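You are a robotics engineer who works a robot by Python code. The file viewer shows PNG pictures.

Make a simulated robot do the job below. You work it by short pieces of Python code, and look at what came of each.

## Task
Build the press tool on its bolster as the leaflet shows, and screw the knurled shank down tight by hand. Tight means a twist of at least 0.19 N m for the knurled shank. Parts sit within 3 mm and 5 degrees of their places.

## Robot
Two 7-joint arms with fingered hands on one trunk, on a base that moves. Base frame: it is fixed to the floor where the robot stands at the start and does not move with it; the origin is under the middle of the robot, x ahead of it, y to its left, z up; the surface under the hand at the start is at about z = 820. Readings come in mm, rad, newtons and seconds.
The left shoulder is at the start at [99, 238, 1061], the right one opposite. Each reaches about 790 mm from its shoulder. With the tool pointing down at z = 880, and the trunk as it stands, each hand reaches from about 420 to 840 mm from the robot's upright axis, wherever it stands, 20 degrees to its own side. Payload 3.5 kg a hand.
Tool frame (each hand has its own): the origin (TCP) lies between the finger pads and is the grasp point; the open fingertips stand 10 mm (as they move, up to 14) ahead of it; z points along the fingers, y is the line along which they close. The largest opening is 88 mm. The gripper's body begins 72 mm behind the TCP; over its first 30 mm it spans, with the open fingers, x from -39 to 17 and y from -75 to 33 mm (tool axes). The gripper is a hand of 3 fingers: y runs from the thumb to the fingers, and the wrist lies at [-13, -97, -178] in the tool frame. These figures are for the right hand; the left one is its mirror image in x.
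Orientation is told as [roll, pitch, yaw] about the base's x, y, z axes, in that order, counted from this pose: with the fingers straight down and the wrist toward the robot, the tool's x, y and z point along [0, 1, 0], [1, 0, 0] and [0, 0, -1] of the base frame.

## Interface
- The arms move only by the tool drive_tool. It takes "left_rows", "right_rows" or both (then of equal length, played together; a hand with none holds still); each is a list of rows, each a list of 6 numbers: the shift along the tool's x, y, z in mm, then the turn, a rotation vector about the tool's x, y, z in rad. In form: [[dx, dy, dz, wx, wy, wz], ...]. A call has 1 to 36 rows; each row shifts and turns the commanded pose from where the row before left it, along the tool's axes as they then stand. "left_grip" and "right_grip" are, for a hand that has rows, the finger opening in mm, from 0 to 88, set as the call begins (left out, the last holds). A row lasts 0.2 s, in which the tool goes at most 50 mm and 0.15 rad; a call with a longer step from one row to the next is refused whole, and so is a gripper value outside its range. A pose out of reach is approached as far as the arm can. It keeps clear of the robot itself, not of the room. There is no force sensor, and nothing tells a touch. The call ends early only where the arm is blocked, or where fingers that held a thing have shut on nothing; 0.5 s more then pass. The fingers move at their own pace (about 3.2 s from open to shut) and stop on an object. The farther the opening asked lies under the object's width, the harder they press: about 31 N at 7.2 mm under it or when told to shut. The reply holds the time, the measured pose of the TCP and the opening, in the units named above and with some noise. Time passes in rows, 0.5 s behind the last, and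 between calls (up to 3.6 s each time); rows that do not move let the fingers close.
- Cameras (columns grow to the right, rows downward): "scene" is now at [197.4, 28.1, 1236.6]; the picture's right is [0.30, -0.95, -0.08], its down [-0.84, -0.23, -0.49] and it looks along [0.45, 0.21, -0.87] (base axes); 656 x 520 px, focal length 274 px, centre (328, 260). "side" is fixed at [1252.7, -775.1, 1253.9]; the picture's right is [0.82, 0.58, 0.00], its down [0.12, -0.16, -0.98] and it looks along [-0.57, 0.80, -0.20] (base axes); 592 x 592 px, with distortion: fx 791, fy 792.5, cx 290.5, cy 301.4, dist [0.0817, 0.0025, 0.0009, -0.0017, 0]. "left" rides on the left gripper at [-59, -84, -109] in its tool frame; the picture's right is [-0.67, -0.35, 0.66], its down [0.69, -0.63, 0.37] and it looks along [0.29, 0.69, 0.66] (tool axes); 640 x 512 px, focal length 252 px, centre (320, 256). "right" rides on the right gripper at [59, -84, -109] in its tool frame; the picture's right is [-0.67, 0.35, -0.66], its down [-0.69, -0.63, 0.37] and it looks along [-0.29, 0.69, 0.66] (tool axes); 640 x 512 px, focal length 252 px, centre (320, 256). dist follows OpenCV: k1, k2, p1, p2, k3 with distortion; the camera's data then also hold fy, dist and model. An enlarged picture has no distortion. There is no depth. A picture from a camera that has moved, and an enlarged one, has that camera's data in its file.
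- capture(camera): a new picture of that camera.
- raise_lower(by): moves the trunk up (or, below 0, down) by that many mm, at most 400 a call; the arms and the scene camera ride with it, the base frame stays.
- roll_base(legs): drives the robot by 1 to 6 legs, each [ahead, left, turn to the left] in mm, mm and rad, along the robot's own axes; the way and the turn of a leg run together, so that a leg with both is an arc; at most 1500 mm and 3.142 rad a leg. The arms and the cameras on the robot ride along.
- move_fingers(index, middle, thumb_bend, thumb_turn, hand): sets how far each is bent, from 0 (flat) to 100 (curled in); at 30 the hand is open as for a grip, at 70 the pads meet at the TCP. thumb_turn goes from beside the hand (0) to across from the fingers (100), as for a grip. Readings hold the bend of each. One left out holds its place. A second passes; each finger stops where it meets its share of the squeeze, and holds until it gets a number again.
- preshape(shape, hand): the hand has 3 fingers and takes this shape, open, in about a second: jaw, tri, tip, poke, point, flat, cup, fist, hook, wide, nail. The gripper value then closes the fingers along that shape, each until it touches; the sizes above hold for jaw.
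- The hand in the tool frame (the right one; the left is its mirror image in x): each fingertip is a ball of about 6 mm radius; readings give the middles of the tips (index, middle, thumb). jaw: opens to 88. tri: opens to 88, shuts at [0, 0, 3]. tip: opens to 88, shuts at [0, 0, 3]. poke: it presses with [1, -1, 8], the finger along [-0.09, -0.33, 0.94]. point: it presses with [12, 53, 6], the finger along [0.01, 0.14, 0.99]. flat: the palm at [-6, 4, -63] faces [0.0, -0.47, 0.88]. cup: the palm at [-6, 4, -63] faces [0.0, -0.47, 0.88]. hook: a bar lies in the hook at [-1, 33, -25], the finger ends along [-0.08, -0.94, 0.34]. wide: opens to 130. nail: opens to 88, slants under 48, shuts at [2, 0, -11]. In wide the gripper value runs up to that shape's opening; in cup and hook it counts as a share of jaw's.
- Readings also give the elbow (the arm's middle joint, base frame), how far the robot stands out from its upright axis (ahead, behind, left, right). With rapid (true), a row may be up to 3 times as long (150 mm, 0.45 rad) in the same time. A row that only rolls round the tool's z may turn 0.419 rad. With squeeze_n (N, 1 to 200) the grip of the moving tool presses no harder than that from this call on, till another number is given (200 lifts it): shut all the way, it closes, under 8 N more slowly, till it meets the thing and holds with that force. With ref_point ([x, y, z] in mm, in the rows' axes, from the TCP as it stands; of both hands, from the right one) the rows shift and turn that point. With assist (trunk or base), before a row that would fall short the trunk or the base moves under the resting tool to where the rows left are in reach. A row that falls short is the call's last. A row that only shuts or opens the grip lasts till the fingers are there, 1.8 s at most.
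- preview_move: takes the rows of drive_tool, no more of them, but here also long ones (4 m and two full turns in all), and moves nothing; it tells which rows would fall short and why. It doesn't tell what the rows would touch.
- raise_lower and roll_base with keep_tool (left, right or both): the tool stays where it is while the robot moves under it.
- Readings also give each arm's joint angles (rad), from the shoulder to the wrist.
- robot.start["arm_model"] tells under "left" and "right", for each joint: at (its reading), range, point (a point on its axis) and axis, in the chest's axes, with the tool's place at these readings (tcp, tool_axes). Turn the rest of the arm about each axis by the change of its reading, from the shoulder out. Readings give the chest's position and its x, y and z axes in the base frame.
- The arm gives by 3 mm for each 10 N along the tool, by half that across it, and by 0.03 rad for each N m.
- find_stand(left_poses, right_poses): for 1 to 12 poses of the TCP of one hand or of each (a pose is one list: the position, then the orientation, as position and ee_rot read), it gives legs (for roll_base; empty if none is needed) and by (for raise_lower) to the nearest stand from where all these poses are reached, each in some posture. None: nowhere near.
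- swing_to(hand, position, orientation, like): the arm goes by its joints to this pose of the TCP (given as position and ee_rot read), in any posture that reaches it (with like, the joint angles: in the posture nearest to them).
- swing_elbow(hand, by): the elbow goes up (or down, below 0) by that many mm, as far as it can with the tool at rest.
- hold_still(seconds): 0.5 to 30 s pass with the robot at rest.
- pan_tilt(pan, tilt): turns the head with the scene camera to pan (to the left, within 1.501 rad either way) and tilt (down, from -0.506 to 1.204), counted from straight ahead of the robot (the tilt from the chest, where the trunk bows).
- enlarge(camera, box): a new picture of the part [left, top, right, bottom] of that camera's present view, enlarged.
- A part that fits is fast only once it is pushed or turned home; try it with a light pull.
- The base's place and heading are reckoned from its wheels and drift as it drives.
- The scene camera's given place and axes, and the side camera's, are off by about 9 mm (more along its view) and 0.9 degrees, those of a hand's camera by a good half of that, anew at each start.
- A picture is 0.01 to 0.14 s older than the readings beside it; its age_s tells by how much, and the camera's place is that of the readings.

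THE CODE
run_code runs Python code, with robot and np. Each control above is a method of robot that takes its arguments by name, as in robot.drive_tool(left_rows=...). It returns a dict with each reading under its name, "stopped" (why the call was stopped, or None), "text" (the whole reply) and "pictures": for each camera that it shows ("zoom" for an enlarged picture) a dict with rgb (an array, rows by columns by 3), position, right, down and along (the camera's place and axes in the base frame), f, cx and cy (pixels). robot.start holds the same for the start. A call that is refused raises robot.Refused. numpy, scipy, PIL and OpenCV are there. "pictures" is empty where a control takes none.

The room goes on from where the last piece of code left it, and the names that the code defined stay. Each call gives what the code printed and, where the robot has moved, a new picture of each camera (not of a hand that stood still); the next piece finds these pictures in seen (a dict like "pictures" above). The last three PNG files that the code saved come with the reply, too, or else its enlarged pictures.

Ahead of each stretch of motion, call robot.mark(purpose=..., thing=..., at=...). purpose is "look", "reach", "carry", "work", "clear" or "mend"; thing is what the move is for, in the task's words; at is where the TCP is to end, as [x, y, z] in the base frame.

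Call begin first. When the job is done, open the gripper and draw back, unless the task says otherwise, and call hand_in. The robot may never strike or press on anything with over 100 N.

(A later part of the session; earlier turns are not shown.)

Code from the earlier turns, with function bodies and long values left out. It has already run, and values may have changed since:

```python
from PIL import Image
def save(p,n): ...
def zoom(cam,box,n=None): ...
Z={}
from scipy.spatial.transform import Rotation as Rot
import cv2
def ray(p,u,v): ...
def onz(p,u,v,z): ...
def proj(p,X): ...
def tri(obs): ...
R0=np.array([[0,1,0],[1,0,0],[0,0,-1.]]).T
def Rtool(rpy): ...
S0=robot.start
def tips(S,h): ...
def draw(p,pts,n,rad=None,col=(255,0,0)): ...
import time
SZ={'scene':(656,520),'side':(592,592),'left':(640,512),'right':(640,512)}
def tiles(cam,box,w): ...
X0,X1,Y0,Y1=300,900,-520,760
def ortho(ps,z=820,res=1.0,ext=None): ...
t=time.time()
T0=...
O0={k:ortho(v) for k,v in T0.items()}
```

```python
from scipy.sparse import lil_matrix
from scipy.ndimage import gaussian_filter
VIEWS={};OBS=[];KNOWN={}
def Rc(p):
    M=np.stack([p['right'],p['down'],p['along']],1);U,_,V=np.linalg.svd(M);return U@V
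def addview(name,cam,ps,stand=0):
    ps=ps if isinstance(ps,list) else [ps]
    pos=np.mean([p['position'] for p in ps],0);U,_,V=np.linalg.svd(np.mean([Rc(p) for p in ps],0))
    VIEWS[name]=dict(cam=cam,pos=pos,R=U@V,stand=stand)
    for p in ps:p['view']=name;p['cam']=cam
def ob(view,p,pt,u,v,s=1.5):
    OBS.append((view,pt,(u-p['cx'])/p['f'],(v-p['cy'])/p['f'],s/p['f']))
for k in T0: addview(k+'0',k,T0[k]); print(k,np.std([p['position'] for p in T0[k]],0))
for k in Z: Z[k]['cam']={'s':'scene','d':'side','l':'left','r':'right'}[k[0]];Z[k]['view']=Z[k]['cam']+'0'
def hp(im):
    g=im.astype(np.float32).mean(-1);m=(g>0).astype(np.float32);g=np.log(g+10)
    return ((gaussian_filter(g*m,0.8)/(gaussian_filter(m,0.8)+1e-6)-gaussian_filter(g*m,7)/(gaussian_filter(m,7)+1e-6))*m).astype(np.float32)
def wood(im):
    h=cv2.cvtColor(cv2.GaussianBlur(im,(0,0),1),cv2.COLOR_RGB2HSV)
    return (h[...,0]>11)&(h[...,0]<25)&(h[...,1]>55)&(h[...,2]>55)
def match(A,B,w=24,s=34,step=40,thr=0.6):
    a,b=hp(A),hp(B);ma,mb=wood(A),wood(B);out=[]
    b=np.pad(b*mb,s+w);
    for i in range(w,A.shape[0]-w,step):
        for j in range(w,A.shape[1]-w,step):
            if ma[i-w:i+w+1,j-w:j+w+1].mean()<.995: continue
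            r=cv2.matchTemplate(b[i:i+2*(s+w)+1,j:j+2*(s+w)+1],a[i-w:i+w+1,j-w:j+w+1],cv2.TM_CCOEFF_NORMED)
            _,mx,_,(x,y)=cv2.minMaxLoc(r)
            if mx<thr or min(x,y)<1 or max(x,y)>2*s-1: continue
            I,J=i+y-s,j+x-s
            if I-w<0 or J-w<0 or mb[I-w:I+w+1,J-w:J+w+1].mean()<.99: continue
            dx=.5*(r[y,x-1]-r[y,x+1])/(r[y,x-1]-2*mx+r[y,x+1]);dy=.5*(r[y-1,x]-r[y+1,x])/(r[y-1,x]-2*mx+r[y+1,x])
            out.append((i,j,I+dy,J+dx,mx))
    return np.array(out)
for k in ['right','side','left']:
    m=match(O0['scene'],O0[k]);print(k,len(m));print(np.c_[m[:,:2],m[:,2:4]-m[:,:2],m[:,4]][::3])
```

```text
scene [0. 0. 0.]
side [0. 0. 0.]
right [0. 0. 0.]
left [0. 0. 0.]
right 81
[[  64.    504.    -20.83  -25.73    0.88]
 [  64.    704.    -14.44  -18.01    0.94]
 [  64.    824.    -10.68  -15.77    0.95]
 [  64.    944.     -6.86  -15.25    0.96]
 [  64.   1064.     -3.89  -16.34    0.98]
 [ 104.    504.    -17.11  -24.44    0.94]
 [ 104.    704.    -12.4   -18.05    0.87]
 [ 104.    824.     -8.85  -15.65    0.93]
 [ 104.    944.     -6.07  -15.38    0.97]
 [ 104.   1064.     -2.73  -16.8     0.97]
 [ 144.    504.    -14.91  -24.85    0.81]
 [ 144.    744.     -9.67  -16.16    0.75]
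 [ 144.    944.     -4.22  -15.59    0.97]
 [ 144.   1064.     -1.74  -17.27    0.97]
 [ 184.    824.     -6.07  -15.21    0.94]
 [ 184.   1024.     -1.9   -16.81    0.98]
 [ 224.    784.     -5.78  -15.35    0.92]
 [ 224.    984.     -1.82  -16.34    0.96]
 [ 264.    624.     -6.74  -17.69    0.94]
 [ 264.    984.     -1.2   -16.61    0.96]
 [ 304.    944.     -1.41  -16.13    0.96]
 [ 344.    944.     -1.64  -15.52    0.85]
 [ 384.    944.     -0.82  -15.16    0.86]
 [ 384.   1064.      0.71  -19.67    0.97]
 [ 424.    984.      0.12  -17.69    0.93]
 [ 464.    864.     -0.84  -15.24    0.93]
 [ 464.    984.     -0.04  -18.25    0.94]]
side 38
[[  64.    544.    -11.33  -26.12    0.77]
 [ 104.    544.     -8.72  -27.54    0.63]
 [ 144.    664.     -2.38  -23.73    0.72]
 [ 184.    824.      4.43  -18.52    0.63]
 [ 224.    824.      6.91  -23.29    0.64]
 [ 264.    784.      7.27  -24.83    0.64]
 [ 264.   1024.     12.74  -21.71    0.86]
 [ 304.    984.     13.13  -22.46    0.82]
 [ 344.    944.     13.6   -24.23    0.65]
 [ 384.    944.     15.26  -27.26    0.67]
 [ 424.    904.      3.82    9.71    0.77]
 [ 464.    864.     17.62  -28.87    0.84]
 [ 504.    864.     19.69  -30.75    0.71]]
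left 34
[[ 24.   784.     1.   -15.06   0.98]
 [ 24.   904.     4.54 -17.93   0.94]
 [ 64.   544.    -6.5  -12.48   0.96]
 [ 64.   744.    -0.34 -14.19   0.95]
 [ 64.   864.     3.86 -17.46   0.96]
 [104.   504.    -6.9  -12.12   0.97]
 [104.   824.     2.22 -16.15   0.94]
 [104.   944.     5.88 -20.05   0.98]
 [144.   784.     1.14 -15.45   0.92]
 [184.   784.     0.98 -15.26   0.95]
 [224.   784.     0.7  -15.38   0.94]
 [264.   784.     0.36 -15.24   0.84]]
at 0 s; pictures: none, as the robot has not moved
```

```python
CAL={k:np.zeros(6) for k in SZ};VC={};STAND={0:np.zeros(3)};PTS={};ZT=[820.]
PIV=np.array([0,0,0.])
def vpose(v,cal=None,vc=None,st=None):
    c=(CAL[v['cam']] if cal is None else cal)+(0 if vc is None else vc)
    pos=v['pos']+v['R']@c[:3];R=v['R']@Rot.from_rotvec(c[3:]).as_matrix()
    st=STAND.get(v['stand'],np.zeros(3)) if st is None else st
    if v['cam']!='side':
        Q=Rot.from_euler('z',st[2]).as_matrix();pos=Q@pos+np.r_[st[:2],0];R=Q@R
    return pos,R
CUR=[0]
def cor(p):
    if 'view' in p: pos,R=vpose(VIEWS[p['view']],vc=VC.get(p['view']))
    else: pos,R=vpose(dict(cam=p['cam'],pos=np.array(p['position']),R=Rc(p),stand=p.get('stand',CUR[0])))
    q=dict(p);q.update(position=pos,right=R[:,0],down=R[:,1],along=R[:,2]);return q
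def obw(view,pt,X,s):
    pos,R=vpose(VIEWS[view],vc=VC.get(view));q=R.T@(X-pos)
    OBS.append((view,pt,q[0]/q[2],q[1]/q[2],s))
def W(i,j,z=820): return np.array([X1-i,Y1-j,z],float)
OBS.clear();have=set()
for k in ['right','side','left']:
    for i,j,I,J,c in match(O0['scene'],O0[k],thr=0.7 if k=='side' else .85):
        n='T_%d_%d'%(i,j)
        if n not in have: obw('scene0',n,W(i,j),0.0006);have.add(n);PTS[n]=W(i,j)
        obw(k+'0',n,W(I,J),0.0006)
def O(z,pt,u,v,s=1.5):
    p=Z[z] if isinstance(z,str) else z; ob(p['view'],p,pt,u,v,s)
O('sb','postL',208.5,107.5);O('d3','postL',404.5,54);O('lb','postL',497,145);O('sp','postL',555,356)
O('sb','postR',569,75);O('d3','postR',281.5,133);O('rb','postR',462,241)
O('sd','die',346,231,3);O('d3','die',60,302)
O('lp','punch',315,134);O('d1','punch',185,179)
O('sb','b1',44.5,268);O('sb','b2',64,417.5);O('sb','b3',535,225.5);O('sb','b4',602,375.5)
O('rb','b3',562,252);O('rb','b4',484,429);O('lb','b2',546,429);O('d3','b4',130.5,471);O('d3','b3',337,499.5)
O('sb','ring',320.5,281.5);O('rb','ring',238.5,247.5,3);O('d3','ring',351,320.5)
O('sp','sprF',343.5,105.5);O('d2','sprF',491,302);O('rs','sprF',438.5,136.5)
O('sp','sprN',535,264.5);O('d2','sprN',127,327.5);O('rs','sprN',458.5,386.5)
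O('sp','shank',111,246.5);O('d2','shank',254,122)
O('lp','boss',256,398.5);O('d1','boss',250.5,270.5)
O('lp','topB',194,358.5);O('d1','topB',399.5,303.5)
O('lf','strC',161,406);O('d1','strC',373.5,177.5)
O('lp','blk1',296,178);O('d1','blk1',306,300,2);O('lp','blk2',401.5,87);O('d1','blk2',205,342,2)
for h in ['left','right']:
    for n,X in zip('imt',tips(S0,h)): KNOWN[h+n+'0']=(X,0.7)
O('dr','rightt0',101,349,3);O('dr','rightm0',412,388,3);O('dr','righti0',465,376,3)
O('dl','leftt0',132,375,3);O('dl','lefti0',391,398,3);O('dl','leftm0',420,401,3)
O('sf','leftt0',176,372,3);O('sf','lefti0',546,132,3);O('sf','leftm0',498,137,3)
O('rf','rightt0',163,432,4);O('rf','righti0',322,66,2);O('rf','rightm0',353,100,2)
O('lf','leftt0',420,447,4);O('lf','lefti0',250,77,2);O('lf','leftm0',220,113,2)
def solve(verbose=True):
    vs=list(VIEWS);cams=list(CAL);sts=[s for s in STAND if s!=0]
    cnt={}
    for o in OBS: cnt.setdefault(o[1],set()).add(o[0])
    pts=[n for n in cnt if len(cnt[n])>1 or n in KNOWN];pi={n:i for i,n in enumerate(pts)}
    obs=[o for o in OBS if o[1] in pi]
    for n in pts:
        if n not in PTS:
            if n in KNOWN: PTS[n]=KNOWN[n][0].copy();continue
            A=np.zeros((3,3));b=np.zeros(3)
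            for o in obs:
                if o[1]==n:
                    pos,R=vpose(VIEWS[o[0]]);d=R@np.array([o[2],o[3],1]);d/=np.linalg.norm(d);M=np.eye(3)-np.outer(d,d);A+=M;b+=M@pos
            PTS[n]=np.linalg.solve(A,b)
    nv=len(vs);a=24;b=a+6*nv;c=b+3*len(sts);d=c+1
    x=np.r_[np.concatenate([CAL[k] for k in cams]),np.concatenate([VC.get(v,np.zeros(6)) for v in vs]),np.array([STAND[s] for s in sts]).ravel(),ZT[0],np.concatenate([PTS[n] for n in pts])]
    vi=np.array([vs.index(o[0]) for o in obs]);qi=np.array([pi[o[1]] for o in obs]);uv=np.array([o[2:4] for o in obs]);sg=np.array([o[4] for o in obs])
    sp=np.r_[np.concatenate([np.array([5,5,8,.01,.01,.01])*(1 if k in('scene','side') else .6) for k in cams]),np.concatenate([np.array([.3]*3+[.001]*3)*(0.01 if VIEWS[v]['cam']=='side' else 1) for v in vs]),np.tile([30,30,.05],len(sts)),5]
    mu=np.zeros(d);mu[c]=820
    def poses(x):
        P=[vpose(VIEWS[v],x[6*cams.index(VIEWS[v]['cam']):][:6],x[a+6*i:][:6],np.zeros(3) if VIEWS[v]['stand']==0 else x[b+3*sts.index(VIEWS[v]['stand']):][:3]) for i,v in enumerate(vs)]
        return np.array([p[0] for p in P]),np.array([p[1] for p in P])
    def res(x,PR=None):
        P,R=PR or poses(x);X=x[d:].reshape(-1,3)[qi];q=np.einsum('nij,ni->nj',R[vi],X-P[vi]);return (q[:,:2]/q[:,2:]-uv)/sg[:,None]
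    import scipy.sparse as sps
    from scipy.sparse.linalg import spsolve
    N=len(obs);ar=np.arange(N)
    for it in range(8):
        PR=poses(x);r=res(x,PR);w=1/np.sqrt(1+(r**2).sum(1)/(4 if it>1 else 400));rows=[];cols=[];vals=[]
        def put(col,J,m=None):
            m=np.ones(N,bool) if m is None else m
            for e in (0,1): rows.append((2*ar+e)[m]);cols.append(col[m]);vals.append((J[:,e]*w)[m])
        ci=np.array([cams.index(VIEWS[v]['cam']) for v in vs])[vi]
        for k in range(6):
            e=1e-3 if k<3 else 1e-6;y=x.copy();y[a+k:b:6]+=e;J=(res(y)-r)/e;put(a+6*vi+k,J);put(6*ci+k,J)
        if sts:
            si=np.array([sts.index(VIEWS[v]['stand']) if VIEWS[v]['stand'] else -1 for v in vs])[vi]
            for k in range(3):
                e=1e-3 if k<2 else 1e-6;y=x.copy();y[b+k:c:3]+=e;put(b+3*si+k,(res(y)-r)/e,si>=0)
        for k in range(3):
            y=x.copy();y[d+k::3]+=1e-3;put(d+3*qi+k,(res(y,PR)-r)/1e-3)
        J=sps.csr_matrix((np.concatenate(vals),(np.concatenate(rows),np.concatenate(cols))),shape=(2*N,len(x)))
        H=(J.T@J).tolil();g=J.T@(r*w[:,None]).ravel()
        for k in range(d): H[k,k]+=1/sp[k]**2;g[k]+=(x[k]-mu[k])/sp[k]**2
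        for n,i in pi.items():
            o=d+3*i
            if n in KNOWN:
                for k in range(3): H[o+k,o+k]+=1/KNOWN[n][1]**2;g[o+k]+=(x[o+k]-KNOWN[n][0][k])/KNOWN[n][1]**2
            if n.startswith('T_'):
                ww=100;e=x[o+2]-x[c];H[o+2,o+2]+=ww;H[c,c]+=ww;H[o+2,c]-=ww;H[c,o+2]-=ww;g[o+2]+=ww*e;g[c]-=ww*e
        x=x-spsolve(H.tocsc(),g)
    for i,k in enumerate(cams): CAL[k]=x[6*i:6*i+6]
    for i,v in enumerate(vs): VC[v]=x[a+6*i:][:6]
    for i,s in enumerate(sts): STAND[s]=x[b+3*i:][:3]
    ZT[0]=x[c]
    for n,i in pi.items(): PTS[n]=x[d+3*i:][:3]
    r=np.linalg.norm(res(x),axis=1)
    print('table z %.2f'%ZT[0],'median res %.2f'%np.median(r),len(r))
    for k in cams: print(k,CAL[k][:3],np.degrees(CAL[k][3:]))
    for s in sts: print('stand',s,STAND[s][:2],np.degrees(STAND[s][2]))
    print('outliers',[(o[0],o[1],round(e,1)) for o,e in zip(obs,r) if e>2.5 and not o[1].startswith('T_')],(r>2.5).sum())
    if verbose:
        for n in pts:
            if not n.startswith('T_'): print(n,PTS[n],PTS[n]-KNOWN[n][0] if n in KNOWN else '')
solve()
```

```text
table z 820.73 median res 0.32 274
scene [-2.4   2.94  3.77] [ 1.17 -0.53  0.4 ]
side [ 3.38 -5.09 -2.94] [-0.62 -0.24 -0.45]
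left [-6.49 -0.49 -8.21] [ 0.24 -0.01 -0.13]
right [ 2.47 -1.3   3.59] [-0.64  0.26 -0.1 ]
outliers [('left0', 'leftt0', np.float64(3.2))] 9
postL [515.72  45.09 958.93] 
postR [557.15 -71.95 958.79] 
die [388.4  -43.33 842.57] 
punch [666.83 337.2  917.52] 
b2 [457.8   79.35 833.82] 
b3 [ 614.28 -105.66  833.77] 
b4 [ 533.21 -134.51  833.92] 
ring [536.13 -13.36 858.7 ] 
sprF [745.56 150.39 865.27] 
sprN [668.87  64.64 865.49] 
shank [624.05 202.66 886.26] 
boss [636.38 455.92 846.47] 
topB [693.03 482.07 836.26] 
strC [590.54 673.43 832.03] 
blk1 [704.69 368.48 868.26] 
blk2 [697.69 299.38 868.03] 
rightt0 [ 493.77 -140.12 1189.91] [-0.53 -0.12 -0.19]
rightm0 [ 593.9  -149.83 1187.84] [ 0.31 -0.03  0.24]
righti0 [ 593.28 -135.48 1189.25] [ 0.09  0.42 -0.25]
leftt0 [ 359.91  327.39 1132.57] [-0.19 -0.21  0.22]
lefti0 [ 459.54  322.93 1132.27] [ 0.05 -0.26 -0.19]
leftm0 [ 459.52  336.92 1131.01] [ 0.1   0.03 -0.32]
at 0 s; pictures: none, as the robot has not moved
```

```python
def width(z,X,u0,u1,v):
    p=cor(Z[z]);o,a=ray(p,u0,v);o,b=ray(p,u1,v);a=a[:2]/np.linalg.norm(a[:2]);b=b[:2]/np.linalg.norm(b[:2])
    return round(np.arccos(a@b)*np.linalg.norm((X-o)[:2]),1)
P=PTS
print('postL',width('d3',P['postL'],381,428,70),'postR',width('d3',P['postR'],261,303,150),'collar',width('d3',P['postR'],249,326,355),'ringID',width('d3',P['ring'],314,388,320),'die',width('d3',P['die'],27,92.5,308))
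print('spr',width('d2',P['sprN'],64,189,330),width('d2',P['sprN'],90,163,328),width('d2',P['sprF'],455,527,302),'shank',width('d2',P['shank'],187,317,270),width('d2',P['shank'],217,291,135))
print('punch',width('d1',P['punch'],160.5,209.5,190),width('d1',P['punch'],164,200.5,250),'boss',width('d1',P['boss'],216,286,275),width('d1',P['boss'],233,268,271),'topB',width('d1',P['topB'],372.5,426.5,303))
d1=cor(Z['d1'])
sA=onz(d1,252,160.5,832);sB=onz(d1,499.5,196,832);print(sA,sB,np.linalg.norm(sA-sB),np.degrees(np.arctan2(*(sB-sA)[1::-1])),width('d1',sA,232.5,271.5,160),width('d1',sB,475.5,524,196))
print(np.linalg.norm(P['postL']-P['postR']),np.degrees(np.arctan2(*(P['postL']-P['postR'])[1::-1])),np.degrees(np.arctan2(*(P['topB']-P['boss'])[1::-1])))
Z['d4']=zoom('side',[392,305,487,400],'a.png');Z['d5']=zoom('side',[355,325,462,432],'b.png');Z['d6']=zoom('side',[160,205,350,420],'c.png')
for k in ['d4','d5','d6']: Z[k]['cam']='side';Z[k]['view']='side0'
```

```text
postL 20.3 postR 16.2 collar 30.2 ringID 30.8 die 28.2
spr 37.6 21.9 22.0 shank 44.1 24.9
punch 18.7 14.0 boss 29.2 14.6 topB 22.2
[529.09 665.94 832.  ] [652.73 678.85 832.  ] 124.31913941165631 5.963802291814202 18.9 22.3
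124.15573992879769 109.49546086605687 24.778090055615564
at 0 s; pictures: a.png, b.png, c.png
```

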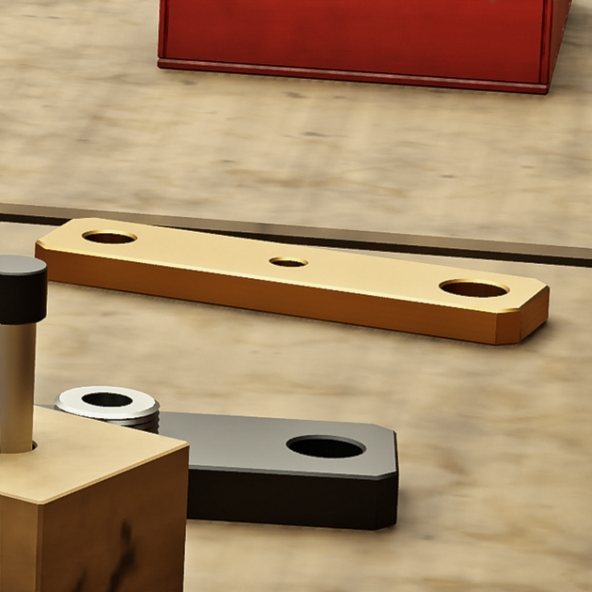

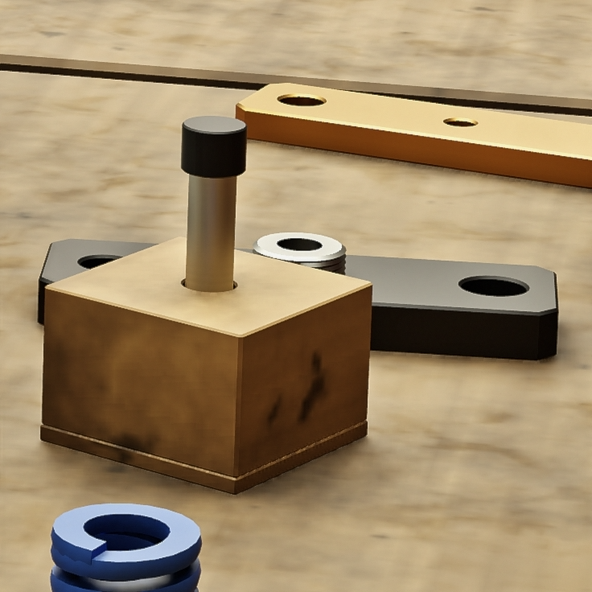

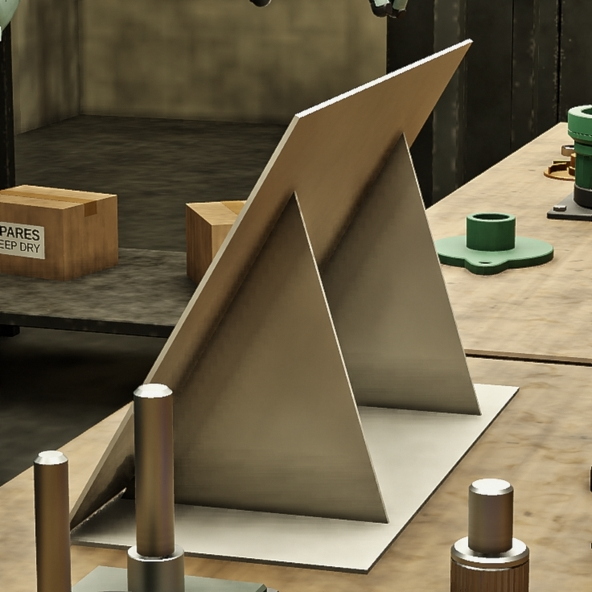

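```python
sp0={k:dict(v,cam=k,view=k+'0') for k,v in S0['pictures'].items()}
c=lambda k:cor(Z[k])
LT,e=tri([(cor(sp0['scene']),298.5,63),(c('lb'),149,190),(c('d6'),296,114)]);print(LT,e)
LT2=onz(c('d6'),470,40,LT[2]);print(LT2,np.linalg.norm(LT2-LT))
th=np.radians(19.5);A_=np.array([np.cos(th),np.sin(th),0]);B_=np.array([-np.sin(th),np.cos(th),0])
ab=lambda X:np.array([X@A_,X@B_,X[2]])
print('leaflet top',ab(LT),ab(LT2))
for n,X in dict(footR=onz(c('d6'),367,571,822),footL=onz(c('d6'),519,386,822),frontR=onz(cor(sp0['scene']),325,287,822),frontL=onz(cor(sp0['scene']),80,307,822),edge=onz(cor(sp0['scene']),400,335.5,820.7),edge2=onz(cor(sp0['scene']),100,353,820.7),wall=onz(cor(sp0['scene']),450,86,820.7)).items(): print(n,X,ab(X))
for n in ['postL','postR','ring','die','punch','sprF','sprN','shank','boss','strC']: print(n,ab(P[n]))
def rpy(yaw): return [0,0,float(np.radians(yaw))]
def pose(X,yaw): return [float(v) for v in X]+rpy(yaw)
def fs(**k):
    r=robot.find_stand(**k);print(r['text'] if isinstance(r,dict) else r)
fs(left_poses=[pose([590.5,673.4,830],-84)])
fs(left_poses=[pose([636,456,830],-65)])
fs(left_poses=[pose([536,-13,875],19.5),pose([536,-13,990],19.5)])
fs(left_poses=[pose([590.5,673.4,830],-84),pose([636,456,830],-65),pose([536,-13,875],19.5),pose([536,-13,990],19.5)])
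fs(right_poses=[pose([388,-43,835],19.5),pose([536,-13,860],19.5),pose([745,150,850],30)])
```

```text
[ 507.77  175.76 1086.44] [0.46 0.47 0.42]
[ 368.77  557.87 1086.44] 406.60425609697756
leaflet top [ 537.32   -3.82 1086.44] [ 533.84  402.77 1086.44]
footR [545.96 192.36 822.  ] [578.86  -0.91 822.  ]
footL [396.88 589.69 822.  ] [570.96 423.39 822.  ]
frontR [367.58 126.7  822.  ] [388.79  -3.26 822.  ]
frontL [221.15 526.38 822.  ] [384.18 422.37 822.  ]
edge [322.15  -3.96 820.7 ] [ 302.35 -111.27  820.7 ]
edge2 [167.96 435.12 820.7 ] [303.57 354.09 820.7 ]
wall [1004.37  -15.55  820.7 ] [ 941.57 -349.92  820.7 ]
postL [ 501.19 -129.65  958.93]
postR [ 501.18 -253.8   958.79]
ring [ 500.92 -191.55  858.7 ]
die [ 351.66 -170.49  842.57]
punch [741.14  95.27 917.52]
sprF [ 753.   -107.1   865.27]
sprN [ 652.08 -162.34  865.49]
shank [655.9  -17.28 886.26]
boss [752.07 217.34 846.47]
strC [781.47 437.67 832.03]
legs: [[75.0, 300.0, 0.0]]
by: 0.0
legs: [[75.0, 150.0, 0.0]]
by: 0.0
legs: []
by: 0.0
legs: [[150.0, 150.0, 0.0], [0.0, 0.0, -0.262]]
by: 0.0
legs: [[0.0, 300.0, 0.0], [0.0, 0.0, 0.524]]
by: 0.0
at 0 s; pictures: scene, side
```

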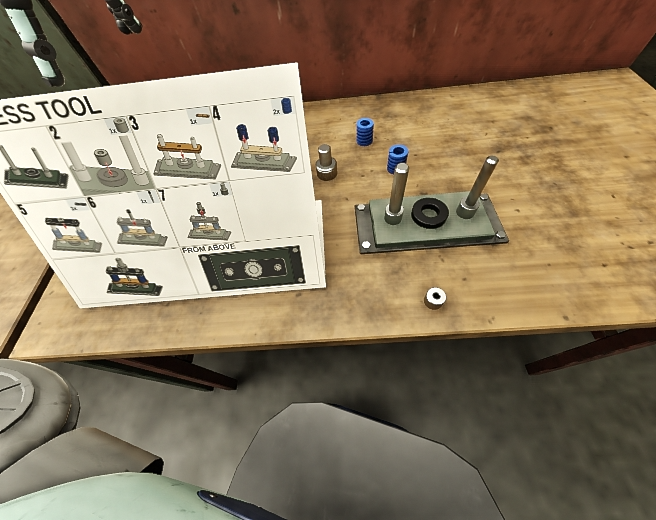

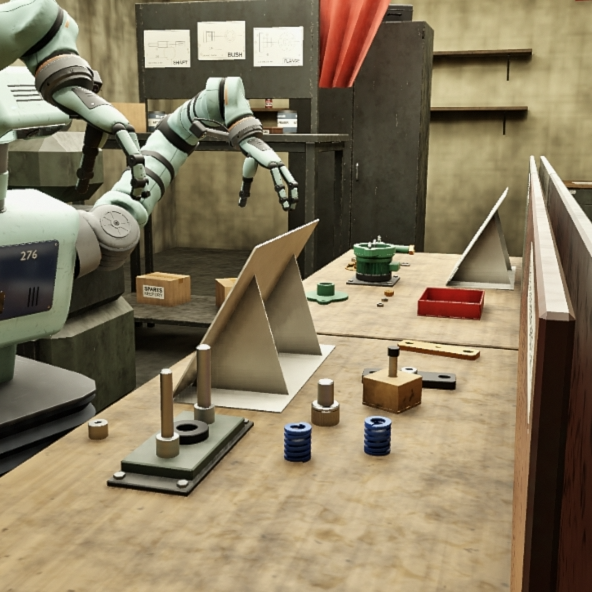

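```python
Z['d7']=zoom('side',[0,290,200,490],'a.png');Z['s7']=zoom('scene',[200,300,520,520],'b.png')
Z['d7'].update(cam='side',view='side0');Z['s7'].update(cam='scene',view='scene0')
zoom('side',[0,0,310,310],'c.png')
print(onz(cor(sp0['right']),400,90,1100))
```

```text
[1569.86 -133.1  1100.  ]
at 0 s; pictures: a.png, b.png, c.png
```

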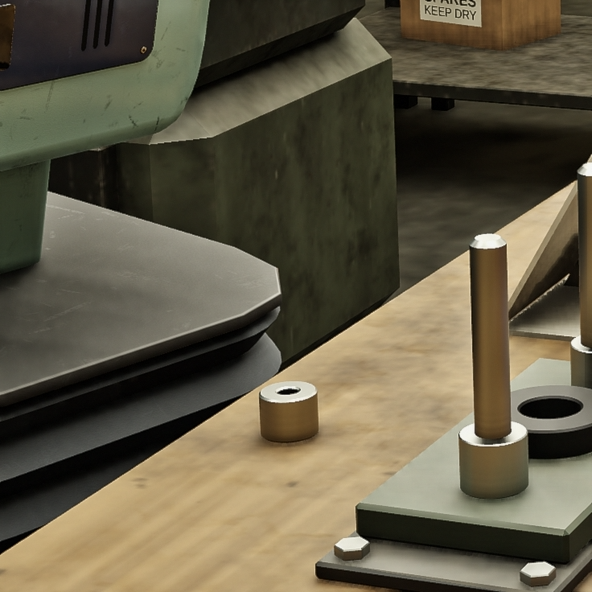

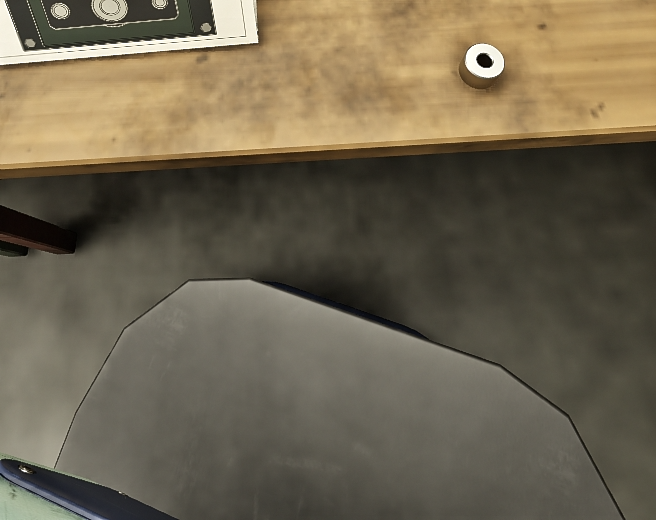

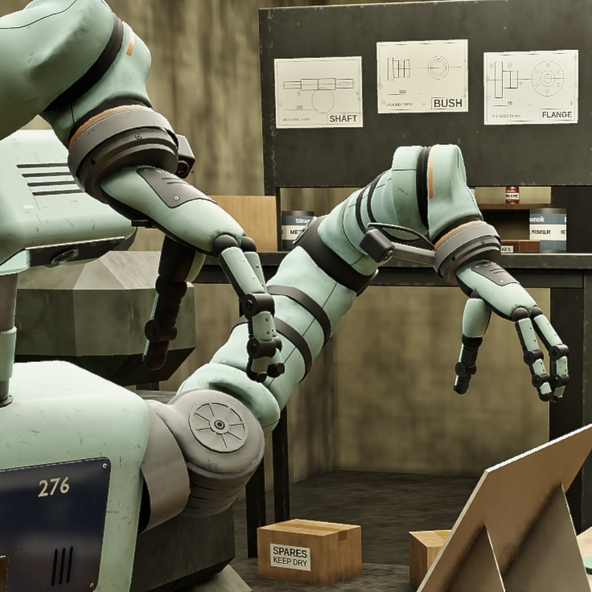

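```python
for a,b in [((250,279),(281,293)),((189,280),(277,268)),((124,328),(222,243))]:
    X,e=tri([(c('s7'),*a),(c('d7'),*b)]);print(X,e,ab(X))
for uv in [(500,365),(569,415),(77,411)]: print(onz(c('s7'),*uv,X[2]))
print(ab(onz(c('s7'),76,243,0)),ab(onz(cor(sp0['scene']),528,370,0)))
AM=S0['arm_model']
def chestT(S): return np.array(S['chest position']),np.array(S['chest axes']).T
def rv(a,t):
    K=np.array([[0,-a[2],a[1]],[a[2],0,-a[0]],[-a[1],a[0],0]]);return np.eye(3)+np.sin(t)*K+(1-np.cos(t))*K@K
AMn={h:{k:np.array(v,float) for k,v in AM[h].items()} for h in AM}
for h in AMn: AMn[h]['axis']/=np.linalg.norm(AMn[h]['axis'],axis=1)[:,None]
def fk(h,q,C):
    m=AMn[h];R=C[1].copy();t=C[0].copy();pts=[];axs=[]
    for i in range(7):
        pts.append(R@m['point'][i]+t);axs.append(R@m['axis'][i]);Q=rv(m['axis'][i],q[i]-m['at'][i]);t=t+R@(m['point'][i]-Q@m['point'][i]);R=R@Q
    return R@m['tcp']+t,R@m['tool_axes'].T,np.array(pts),np.array(axs)
for h in AM:
    X,R,pts,axs=fk(h,S0[h+'_joint angles'],chestT(S0));print(X,'\n',pts,'\n',(pts-X)@R)
def rows_from(X,R,way):
    rows=[]
    for X2,R2 in way:
        rows.append([float(v) for v in np.r_[R.T@(np.array(X2)-X),Rot.from_matrix(R.T@R2).as_rotvec()]]);X,R=np.array(X2,float),R2
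    return rows
Ry=lambda yaw,pitch=0,roll=0:Rtool(np.radians([roll,pitch,yaw]))
S=S0
def prev(h,way):
    r=robot.preview_move(**{h+'_rows':rows_from(np.array(S[h+'_position']),Rtool(S[h+'_ee_rot']),way)});print(r['text']);return r
r=prev('right',[([388,-43,900],Ry(19.5)),([388,-43,835],Ry(19.5))]);print(r.keys())
r=prev('right',[([388,-43,900],Ry(50)),([388,-43,835],Ry(50))])
r=prev('right',[([388,-43,900],Ry(80)),([388,-43,835],Ry(80))])
```

```text
[212.01  88.47 820.56] [11.37 11.37] [229.38  12.63 820.56]
[192.83 116.81 826.92] [0.31 0.31] [220.76  45.74 826.92]
[147.96 132.07 834.23] [14.57 14.57] [183.56  75.1  834.23]
[205.28 -73.41 834.23]
[ 193.24 -110.75  834.23]
[109.72 153.8  834.23]
[351.1  452.16   0.  ] [ 349.32 -738.22    0.  ]
[ 405.35  326.37 1134.92] 
 [[  81.65  172.69 1056.62]
 [  98.96  237.79 1060.14]
 [  80.4   309.11 1112.28]
 [  61.61  471.35 1248.62]
 [ 145.5   440.95 1283.95]
 [ 308.41  339.06 1312.72]
 [ 341.59  339.03 1268.84]] 
 [[-153.44 -323.84   78.18]
 [ -88.35 -306.48   74.67]
 [ -17.03 -324.97   22.52]
 [ 145.22 -343.59 -113.85]
 [ 114.76 -259.71 -149.14]
 [  12.75  -96.86 -177.84]
 [  12.71  -63.7  -133.95]]
[ 539.45 -141.19 1191.64] 
 [[  81.7  -173.31 1056.61]
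 [ 102.57 -230.39 1085.6 ]
 [ 156.37 -281.84 1136.87]
 [ 295.41 -378.21 1265.77]
 [ 354.5  -317.02 1310.32]
 [ 442.35 -154.05 1369.35]
 [ 475.45 -153.96 1325.44]] 
 [[ -32.31 -457.9   134.51]
 [ -89.36 -436.99  105.49]
 [-140.75 -383.13   54.23]
 [-236.97 -243.92  -74.63]
 [-175.74 -184.8  -119.05]
 [ -12.7   -96.91 -177.84]
 [ -12.65  -63.86 -133.89]]
every row is in reach
right fingertips at the last pose, as now bent (base frame): [[431.0, -22.0, 833.0], [437.0, -35.0, 832.0], [340.0, -60.0, 834.0]]
dict_keys(['stopped', 'text', 'every row is in reach', 'right fingertips at the last pose, as now bent (base frame)', 'pictures'])
every row is in reach
right fingertips at the last pose, as now bent (base frame): [[414.0, -3.0, 833.0], [426.0, -11.0, 832.0], [355.0, -82.0, 834.0]]
right hand would fall short: row 1 (row 1: joint 7 at its end (1 is at the shoulder); short by 28.0 mm and 0.122 rad; another posture of the arm reaches the last pose; with assist the robot looks for a place from which the rows are in reach)
right fingertips at the last pose, as now bent (base frame): [[390.0, 6.0, 833.0], [404.0, 4.0, 832.0], [378.0, -93.0, 834.0]]
at 0 s; pictures: scene, side
```

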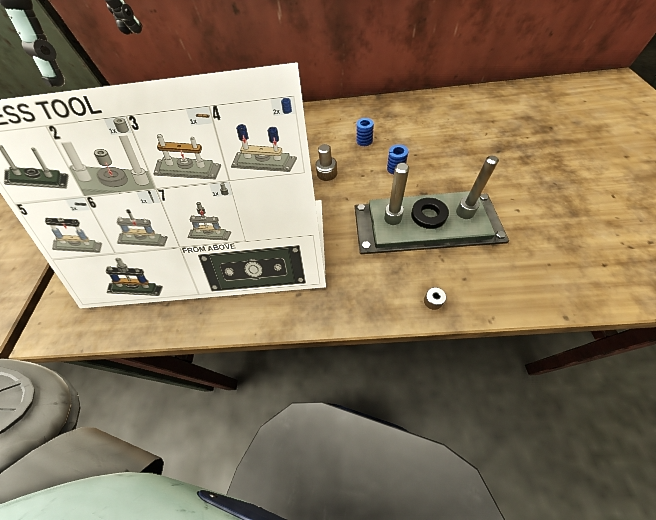

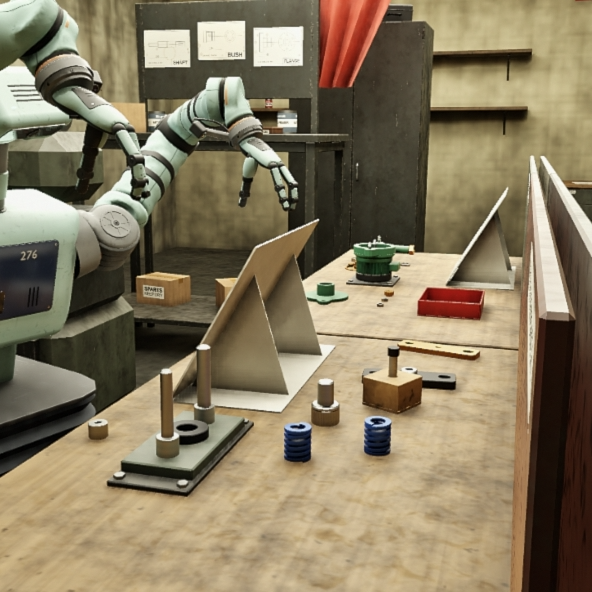

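```python
from scipy.spatial.transform import Slerp
from scipy.ndimage import gaussian_filter1d
def cur(h): return np.array(S[h+'_position'],float),Rtool(S[h+'_ee_rot'])
def plan(h,way,v=42,w=.125,blend=18,start=None,nmin=2):
    X,R=start or cur(h);Xs=np.array([X]+[np.array(a,float) for a,_ in way]);Rs=Rot.from_matrix([R]+[b for _,b in way])
    seg=np.maximum(np.linalg.norm(np.diff(Xs,axis=0),axis=1),(Rs[:-1].inv()*Rs[1:]).magnitude()*v/w)+1e-6
    s=np.r_[0,np.cumsum(seg)];L=s[-1];g=np.linspace(0,L,801)
    Pp=np.stack([np.interp(g,s,Xs[:,k]) for k in range(3)],1)
    if len(way)>1 and blend:
        E=np.r_[2*Pp[0]-Pp[:0:-1],Pp,2*Pp[-1]-Pp[-2::-1]];Pp=gaussian_filter1d(E,min(blend/L*800,190),axis=0)[800:1601]
    n=nmin
    while True:
        k=np.arange(n)+.5;sp=np.minimum(1,np.minimum(k,n-k)/2.)
        if sp.sum()*v>=L: break
        n+=1
    u=np.minimum(np.cumsum(sp)/sp.sum()*L,L);sl=Slerp(s,Rs)
    return [(np.array([np.interp(t,g,Pp[:,k]) for k in range(3)]),sl(t).as_matrix()) for t in u]
LOG=[]
def show(h):
    print('stopped',S['stopped'],'t',S['time_s'],h,S[h+'_position'],np.degrees(S[h+'_ee_rot']),'gap',S[h+'_finger_gap'],'\n tips',S[h+'_fingertips'],'bend',S[h+'_bend'],'\n q',S[h+'_joint angles'],'elbow',S[h+'_elbow'],'chest',S['chest position'],'base',S['robot x, y, heading'])
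def upd(r):
    global S
    S=dict(S,**r);LOG.append({k:v for k,v in S.items() if k!='pictures'})
def go(h,way,grip=None,v=42,w=.125,blend=18,nmin=2,**kw):
    rows=rows_from(*cur(h),plan(h,way,v,w,blend,nmin=nmin));a={h+'_rows':rows}
    if grip is not None:a[h+'_grip']=grip
    upd(robot.drive_tool(**a,**kw));print(len(rows),'rows');show(h)
def grip(h,g,n=1,**kw):
    upd(robot.drive_tool(**{h+'_rows':[[0]*6]*n,h+'_grip':g},**kw));show(h)
def mark(p,t,X): robot.mark(purpose=p,thing=t,at=[round(float(v),1) for v in X])
Rd=Ry(19.5);Gd=P['die']-Rd@np.array([-2,.5,0])
mark('reach','die button',Gd)
go('right',[(Gd+[20,-10,150],Ry(15)),(Gd+[0,0,40],Rd)],grip=44)
print(S['text'])
```

```text
11 rows
stopped None t 3.3 right [385.2, -43.9, 883.4] [ 0.06 -0.06 19.71] gap 43.7 
 tips [[5.5, 28.2, 3.1], [-9.0, 28.0, 3.0], [0.5, -28.7, 1.5]] bend [50.0, 50.0, 50.0, 100.0] 
 q [1.943, 0.923, -1.576, 2.508, -2.709, 1.62, -1.812] elbow [378.5, -346.6, 1147.6] chest [46.1, 0.6, 1065.0] base [1.6, 0.0, 0.001]
time_s: 3.3
left_position: [410.2, 328.0, 1134.1]
left_ee_rot: [-0.002, 0.001, -0.002]
left_finger_gap: 87.5
left_shape: jaw
left_bend: [30.0, 30.0, 30.0, 97.0]
left_fingertips: [[-4.3, 49.6, 1.7], [9.4, 49.5, 2.8], [-0.1, -49.8, 1.9]]
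left_joint angles: [0.925, 2.307, -0.148, 2.093, 2.477, -1.388, 1.0]
left_elbow: [61.6, 472.2, 1250.9]
right_position: [385.2, -43.9, 883.4]
right_ee_rot: [0.001, -0.001, 0.344]
right_finger_gap: 43.7
right_shape: jaw
right_bend: [50.0, 50.0, 50.0, 100.0]
right_fingertips: [[5.5, 28.2, 3.1], [-9.0, 28.0, 3.0], [0.5, -28.7, 1.5]]
right_joint angles: [1.943, 0.923, -1.576, 2.508, -2.709, 1.62, -1.812]
right_elbow: [378.5, -346.6, 1147.6]
right joints allow a turn about the tool's z of: [5.585, -1.047]
trunk travel left (down, up): [-149.0, 305.0]
robot x, y, heading: [1.6, 0.0, 0.001]
stands out: [474.0, 234.0, 551.0, 420.0]
chest position: [46.1, 0.6, 1065.0]
chest axes: [[0.9693, -0.0002, -0.2459], [0.0, 1.0, -0.0009], [0.2459, 0.0008, 0.9693]]
head pan, tilt: [0.312, 0.819]
at 3 s; pictures: scene, right, side
```

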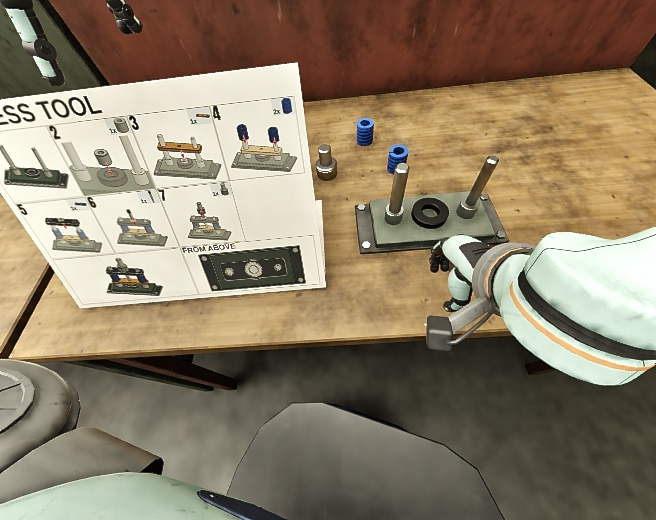

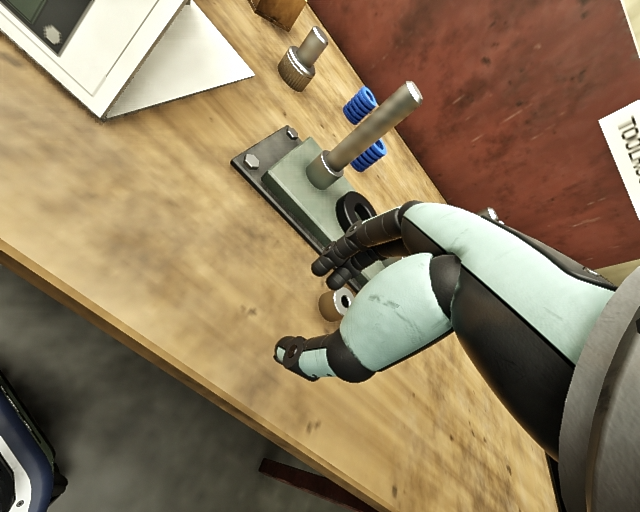

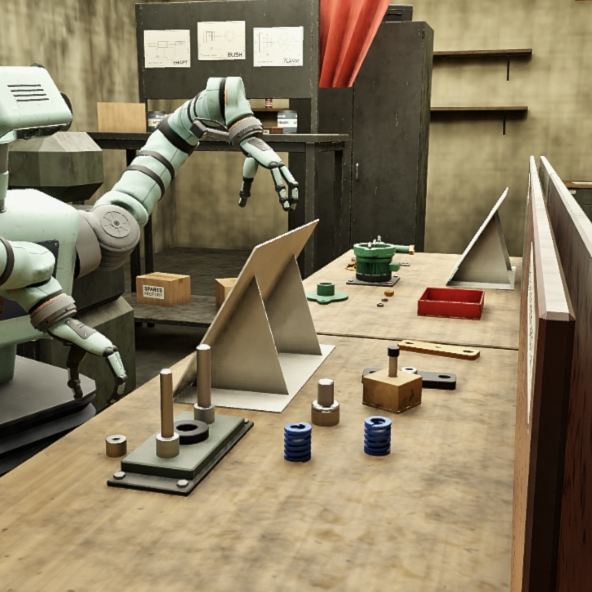

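```python
NV=[0]
def newview():
    NV[0]+=1
def zat(cam,X,w,n=None,key=None):
    p=robot.capture(camera=cam)['pictures'][cam];p['cam']=cam
    u,v=proj(cor(p),X);Wd,H=SZ[cam];h=w*H/Wd
    x=int(np.clip(u-w/2,0,Wd-w));y=int(np.clip(v-h/2,0,H-h))
    q=zoom(cam,[x,y,int(x+w),int(y+h)],n);name=cam+str(NV[0])
    if name not in VIEWS: addview(name,cam,q,CUR[0])
    q.update(cam=cam,view=name);Z[key or cam]=q;return q
newview()
zat('side',[400,-60,870],110,'a.png');zat('right',[400,-65,850],140,'b.png');zat('right',[530,80,880],230,'c.png',key='r2')
```

```text
at 3 s; pictures: a.png, b.png, c.png
```

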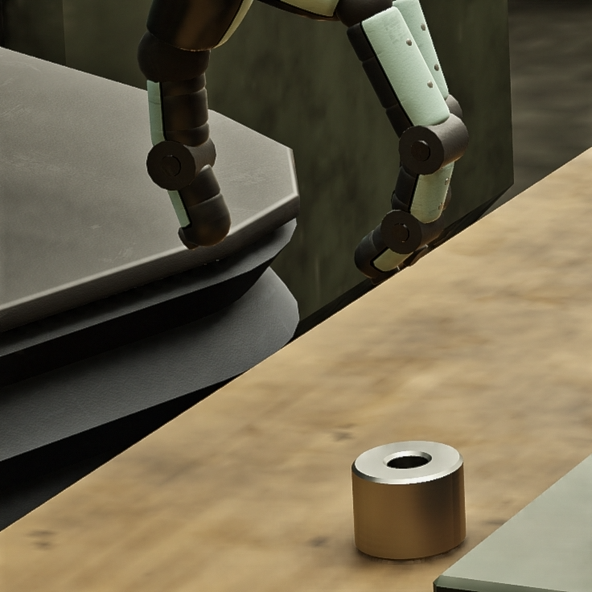

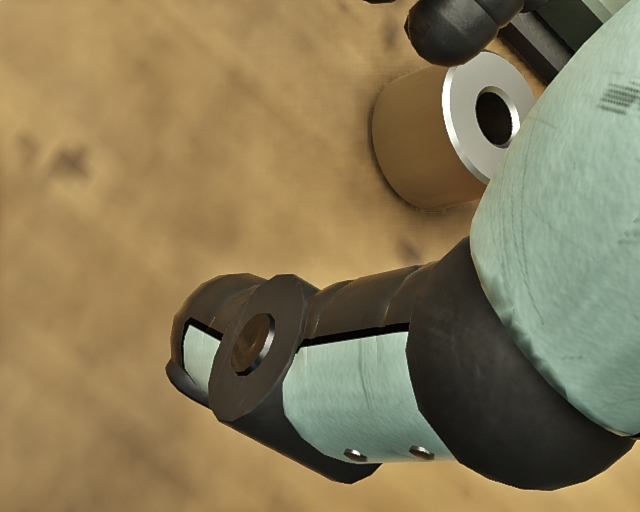

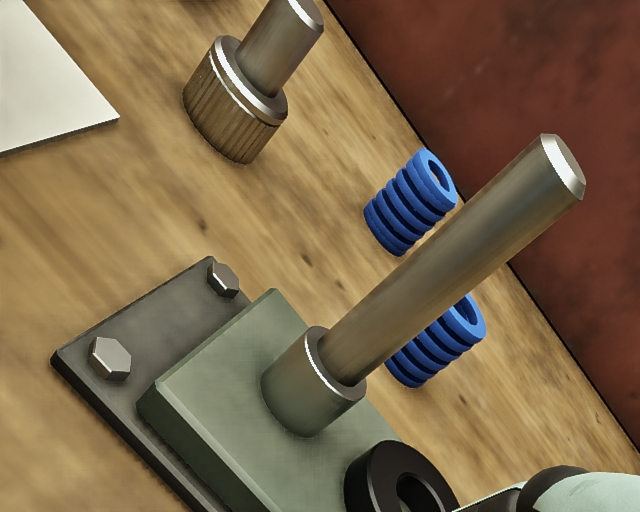

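```python
print(tri([(c('side'),408,460),(c('right'),497,116)]), onz(c('side'),408,460,842.6),onz(c('right'),497,116,842.6))
TV={k+'0':T0[k] for k in T0}
def addtex(cam,box,w,refs=('scene0',),thr=.85,step=40,s=10,ext=(250,1000,-520,800)):
    name=cam+str(NV[0])
    if name not in TV:
        ps=tiles(cam,box,w)
        if name not in VIEWS: addview(name,cam,ps,CUR[0])
        for p in ps:p['view']=name
        TV[name]=ps
    B=ortho([cor(p) for p in TV[name]],ZT[0],ext=ext);Wf=lambda i,j:np.array([ext[1]-i,ext[3]-j,ZT[0]])
    for rf in refs:
        A=ortho([cor(p) for p in TV[rf]],ZT[0],ext=ext);m=match(A,B,s=s,step=step,thr=thr)
        print(name,rf,len(m),np.median(m[:,2:4]-m[:,:2],0) if len(m) else '')
        for i,j,I,J,cc in m:
            n='T_%s_%s_%d_%d'%(rf,name,i,j);PTS[n]=Wf(i,j);obw(rf,n,Wf(i,j),.0006);obw(name,n,Wf(I,J),.0007)
    return B
B=addtex('right',[0,0,560,512],280,refs=('scene0','right0'))
O('side','die2',408,460);O('right','die2',497,116)
O('r2','postL',567,163,2);O('r2','b2',112.5,355);O('r2','b1',226,276)
for n,X in zip('imt',tips(S,'right')): KNOWN['right'+n+'1']=(X,1.0)
O('side','rightt1',204,221,3);O('side','rightm1',381,254,3);O('right','rightm1',450,24,3)
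for k in list(KNOWN): KNOWN[k]=(KNOWN[k][0],1.5)
solve()
```

```text
(array([459.14, -72.44, 843.4 ]), array([0.22, 0.22])) [457.62 -71.37 842.6 ] [460.23 -72.6  842.6 ]
right1 scene0 37 [-3.43  0.74]
right1 right0 22 [-4.67  0.74]
table z 821.68 median res 0.32 401
scene [-1.45  2.69  4.63] [ 1.16 -0.56  0.33]
side [ 3.7  -5.39  1.36] [-0.63 -0.31 -0.46]
left [-5.24 -1.14 -7.8 ] [ 0.21 -0.02 -0.18]
right [ 1.44 -0.75  4.33] [-0.54  0.26 -0.15]
outliers [('left0', 'leftt0', np.float64(2.8))] 10
postL [515.68  44.66 958.91] 
postR [556.74 -71.84 959.18] 
die [388.68 -43.55 843.37] 
punch [665.57 335.91 917.99] 
b1 [538.18 107.16 834.71] 
b2 [457.85  78.68 834.22] 
b3 [ 613.76 -105.38  834.64] 
b4 [ 533.04 -134.22  834.79] 
ring [535.79 -13.52 859.45] 
sprF [744.21 149.89 865.97] 
sprN [667.91  64.35 866.21] 
shank [623.12 201.8  886.87] 
boss [635.13 454.07 847.19] 
topB [691.53 480.17 837.02] 
strC [589.25 670.58 832.78] 
blk1 [703.26 367.08 868.92] 
blk2 [696.37 298.25 868.7 ] 
rightt0 [ 493.32 -139.72 1189.39] [-0.98  0.28 -0.71]
rightm0 [ 593.76 -149.55 1187.37] [ 0.17  0.25 -0.23]
righti0 [ 592.8  -134.94 1188.68] [-0.4   0.96 -0.83]
leftt0 [ 359.65  326.   1132.23] [-0.44 -1.6  -0.12]
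lefti0 [ 459.27  321.66 1131.8 ] [-0.22 -1.54 -0.66]
leftm0 [ 459.29  335.75 1130.48] [-0.12 -1.15 -0.85]
die2 [457.66 -71.26 843.41] 
rightt1 [358.34 -52.56 882.13] [0.33 0.54 0.26]
rightm1 [416.07 -41.95 881.69] [1.47 0.97 1.27]
at 3 s; pictures: 093_zoom.png, 094_zoom.png, 095_zoom.png
```

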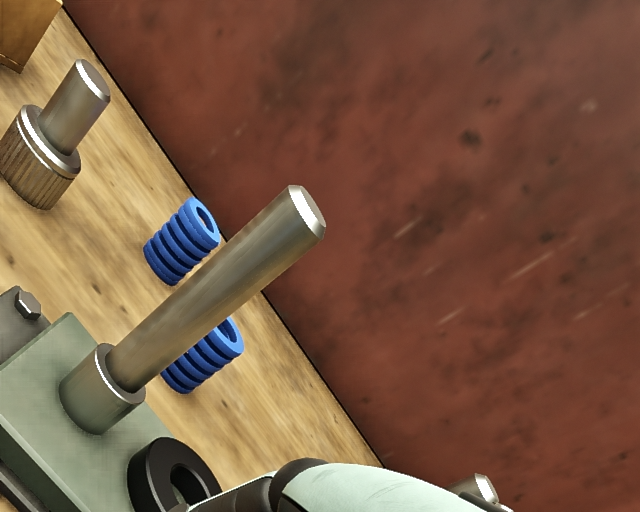

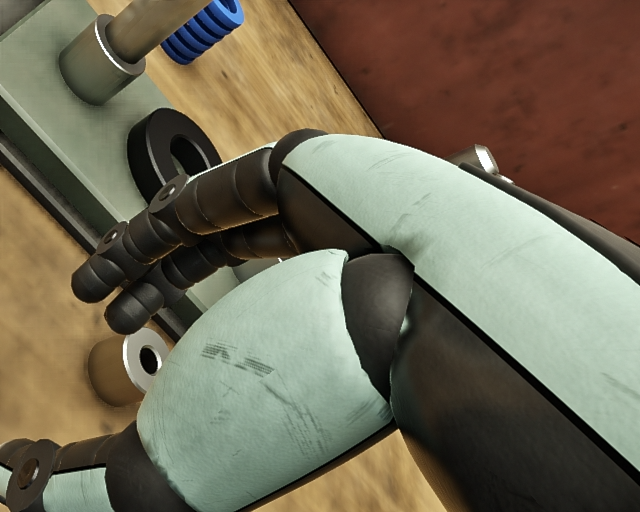

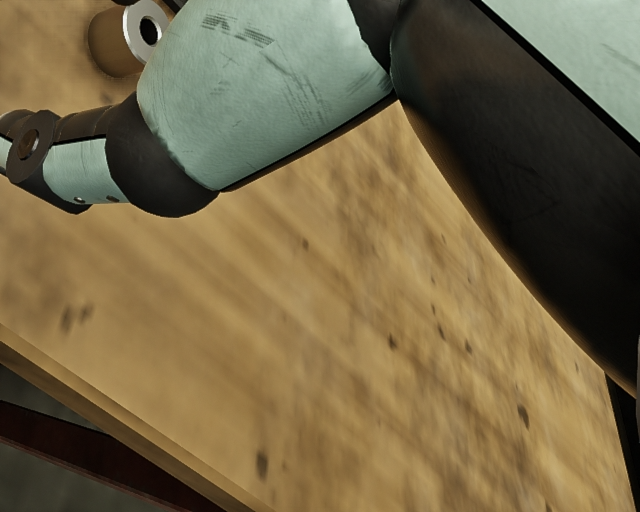

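```python
print(ab(onz(c('sb'),104,416,846)),ab(onz(c('sb'),574,378,846)),ab(P['die2']))
Gd=P['die2']-Rd@np.array([-1.7,.5,0])
mark('reach','die button',Gd+[0,0,-3])
go('right',[(Gd+[-3,1,34],Rd),(Gd+[0,0,15],Rd)],grip=38,v=30,blend=8)
newview();zat('side',Gd+[0,0,15],100,'a.png');zat('right',Gd+[0,0,5],130,'b.png');zat('scene',Gd+[0,0,5],110,'c.png')
print(Gd)
```

```text
[449.41 -94.03 846.  ] [ 449.98 -285.72  846.  ] [ 407.62 -219.94  843.41]
6 rows
stopped None t 5.0 right [455.9, -67.7, 857.6] [ 0.17  0.17 19.19] gap 38.3 
 tips [[4.9, 25.3, 2.3], [-8.4, 25.5, 2.6], [0.4, -25.1, 2.7]] bend [53.0, 53.0, 52.0, 100.0] 
 q [1.827, 1.03, -1.606, 2.316, -2.679, 1.386, -1.958] elbow [361.5, -383.7, 1128.8] chest [46.2, 0.5, 1065.0] base [1.6, 0.0, 0.001]
[456.62 -69.82 843.41]
at 5 s; pictures: scene, right, side, a.png, b.png, c.png
```

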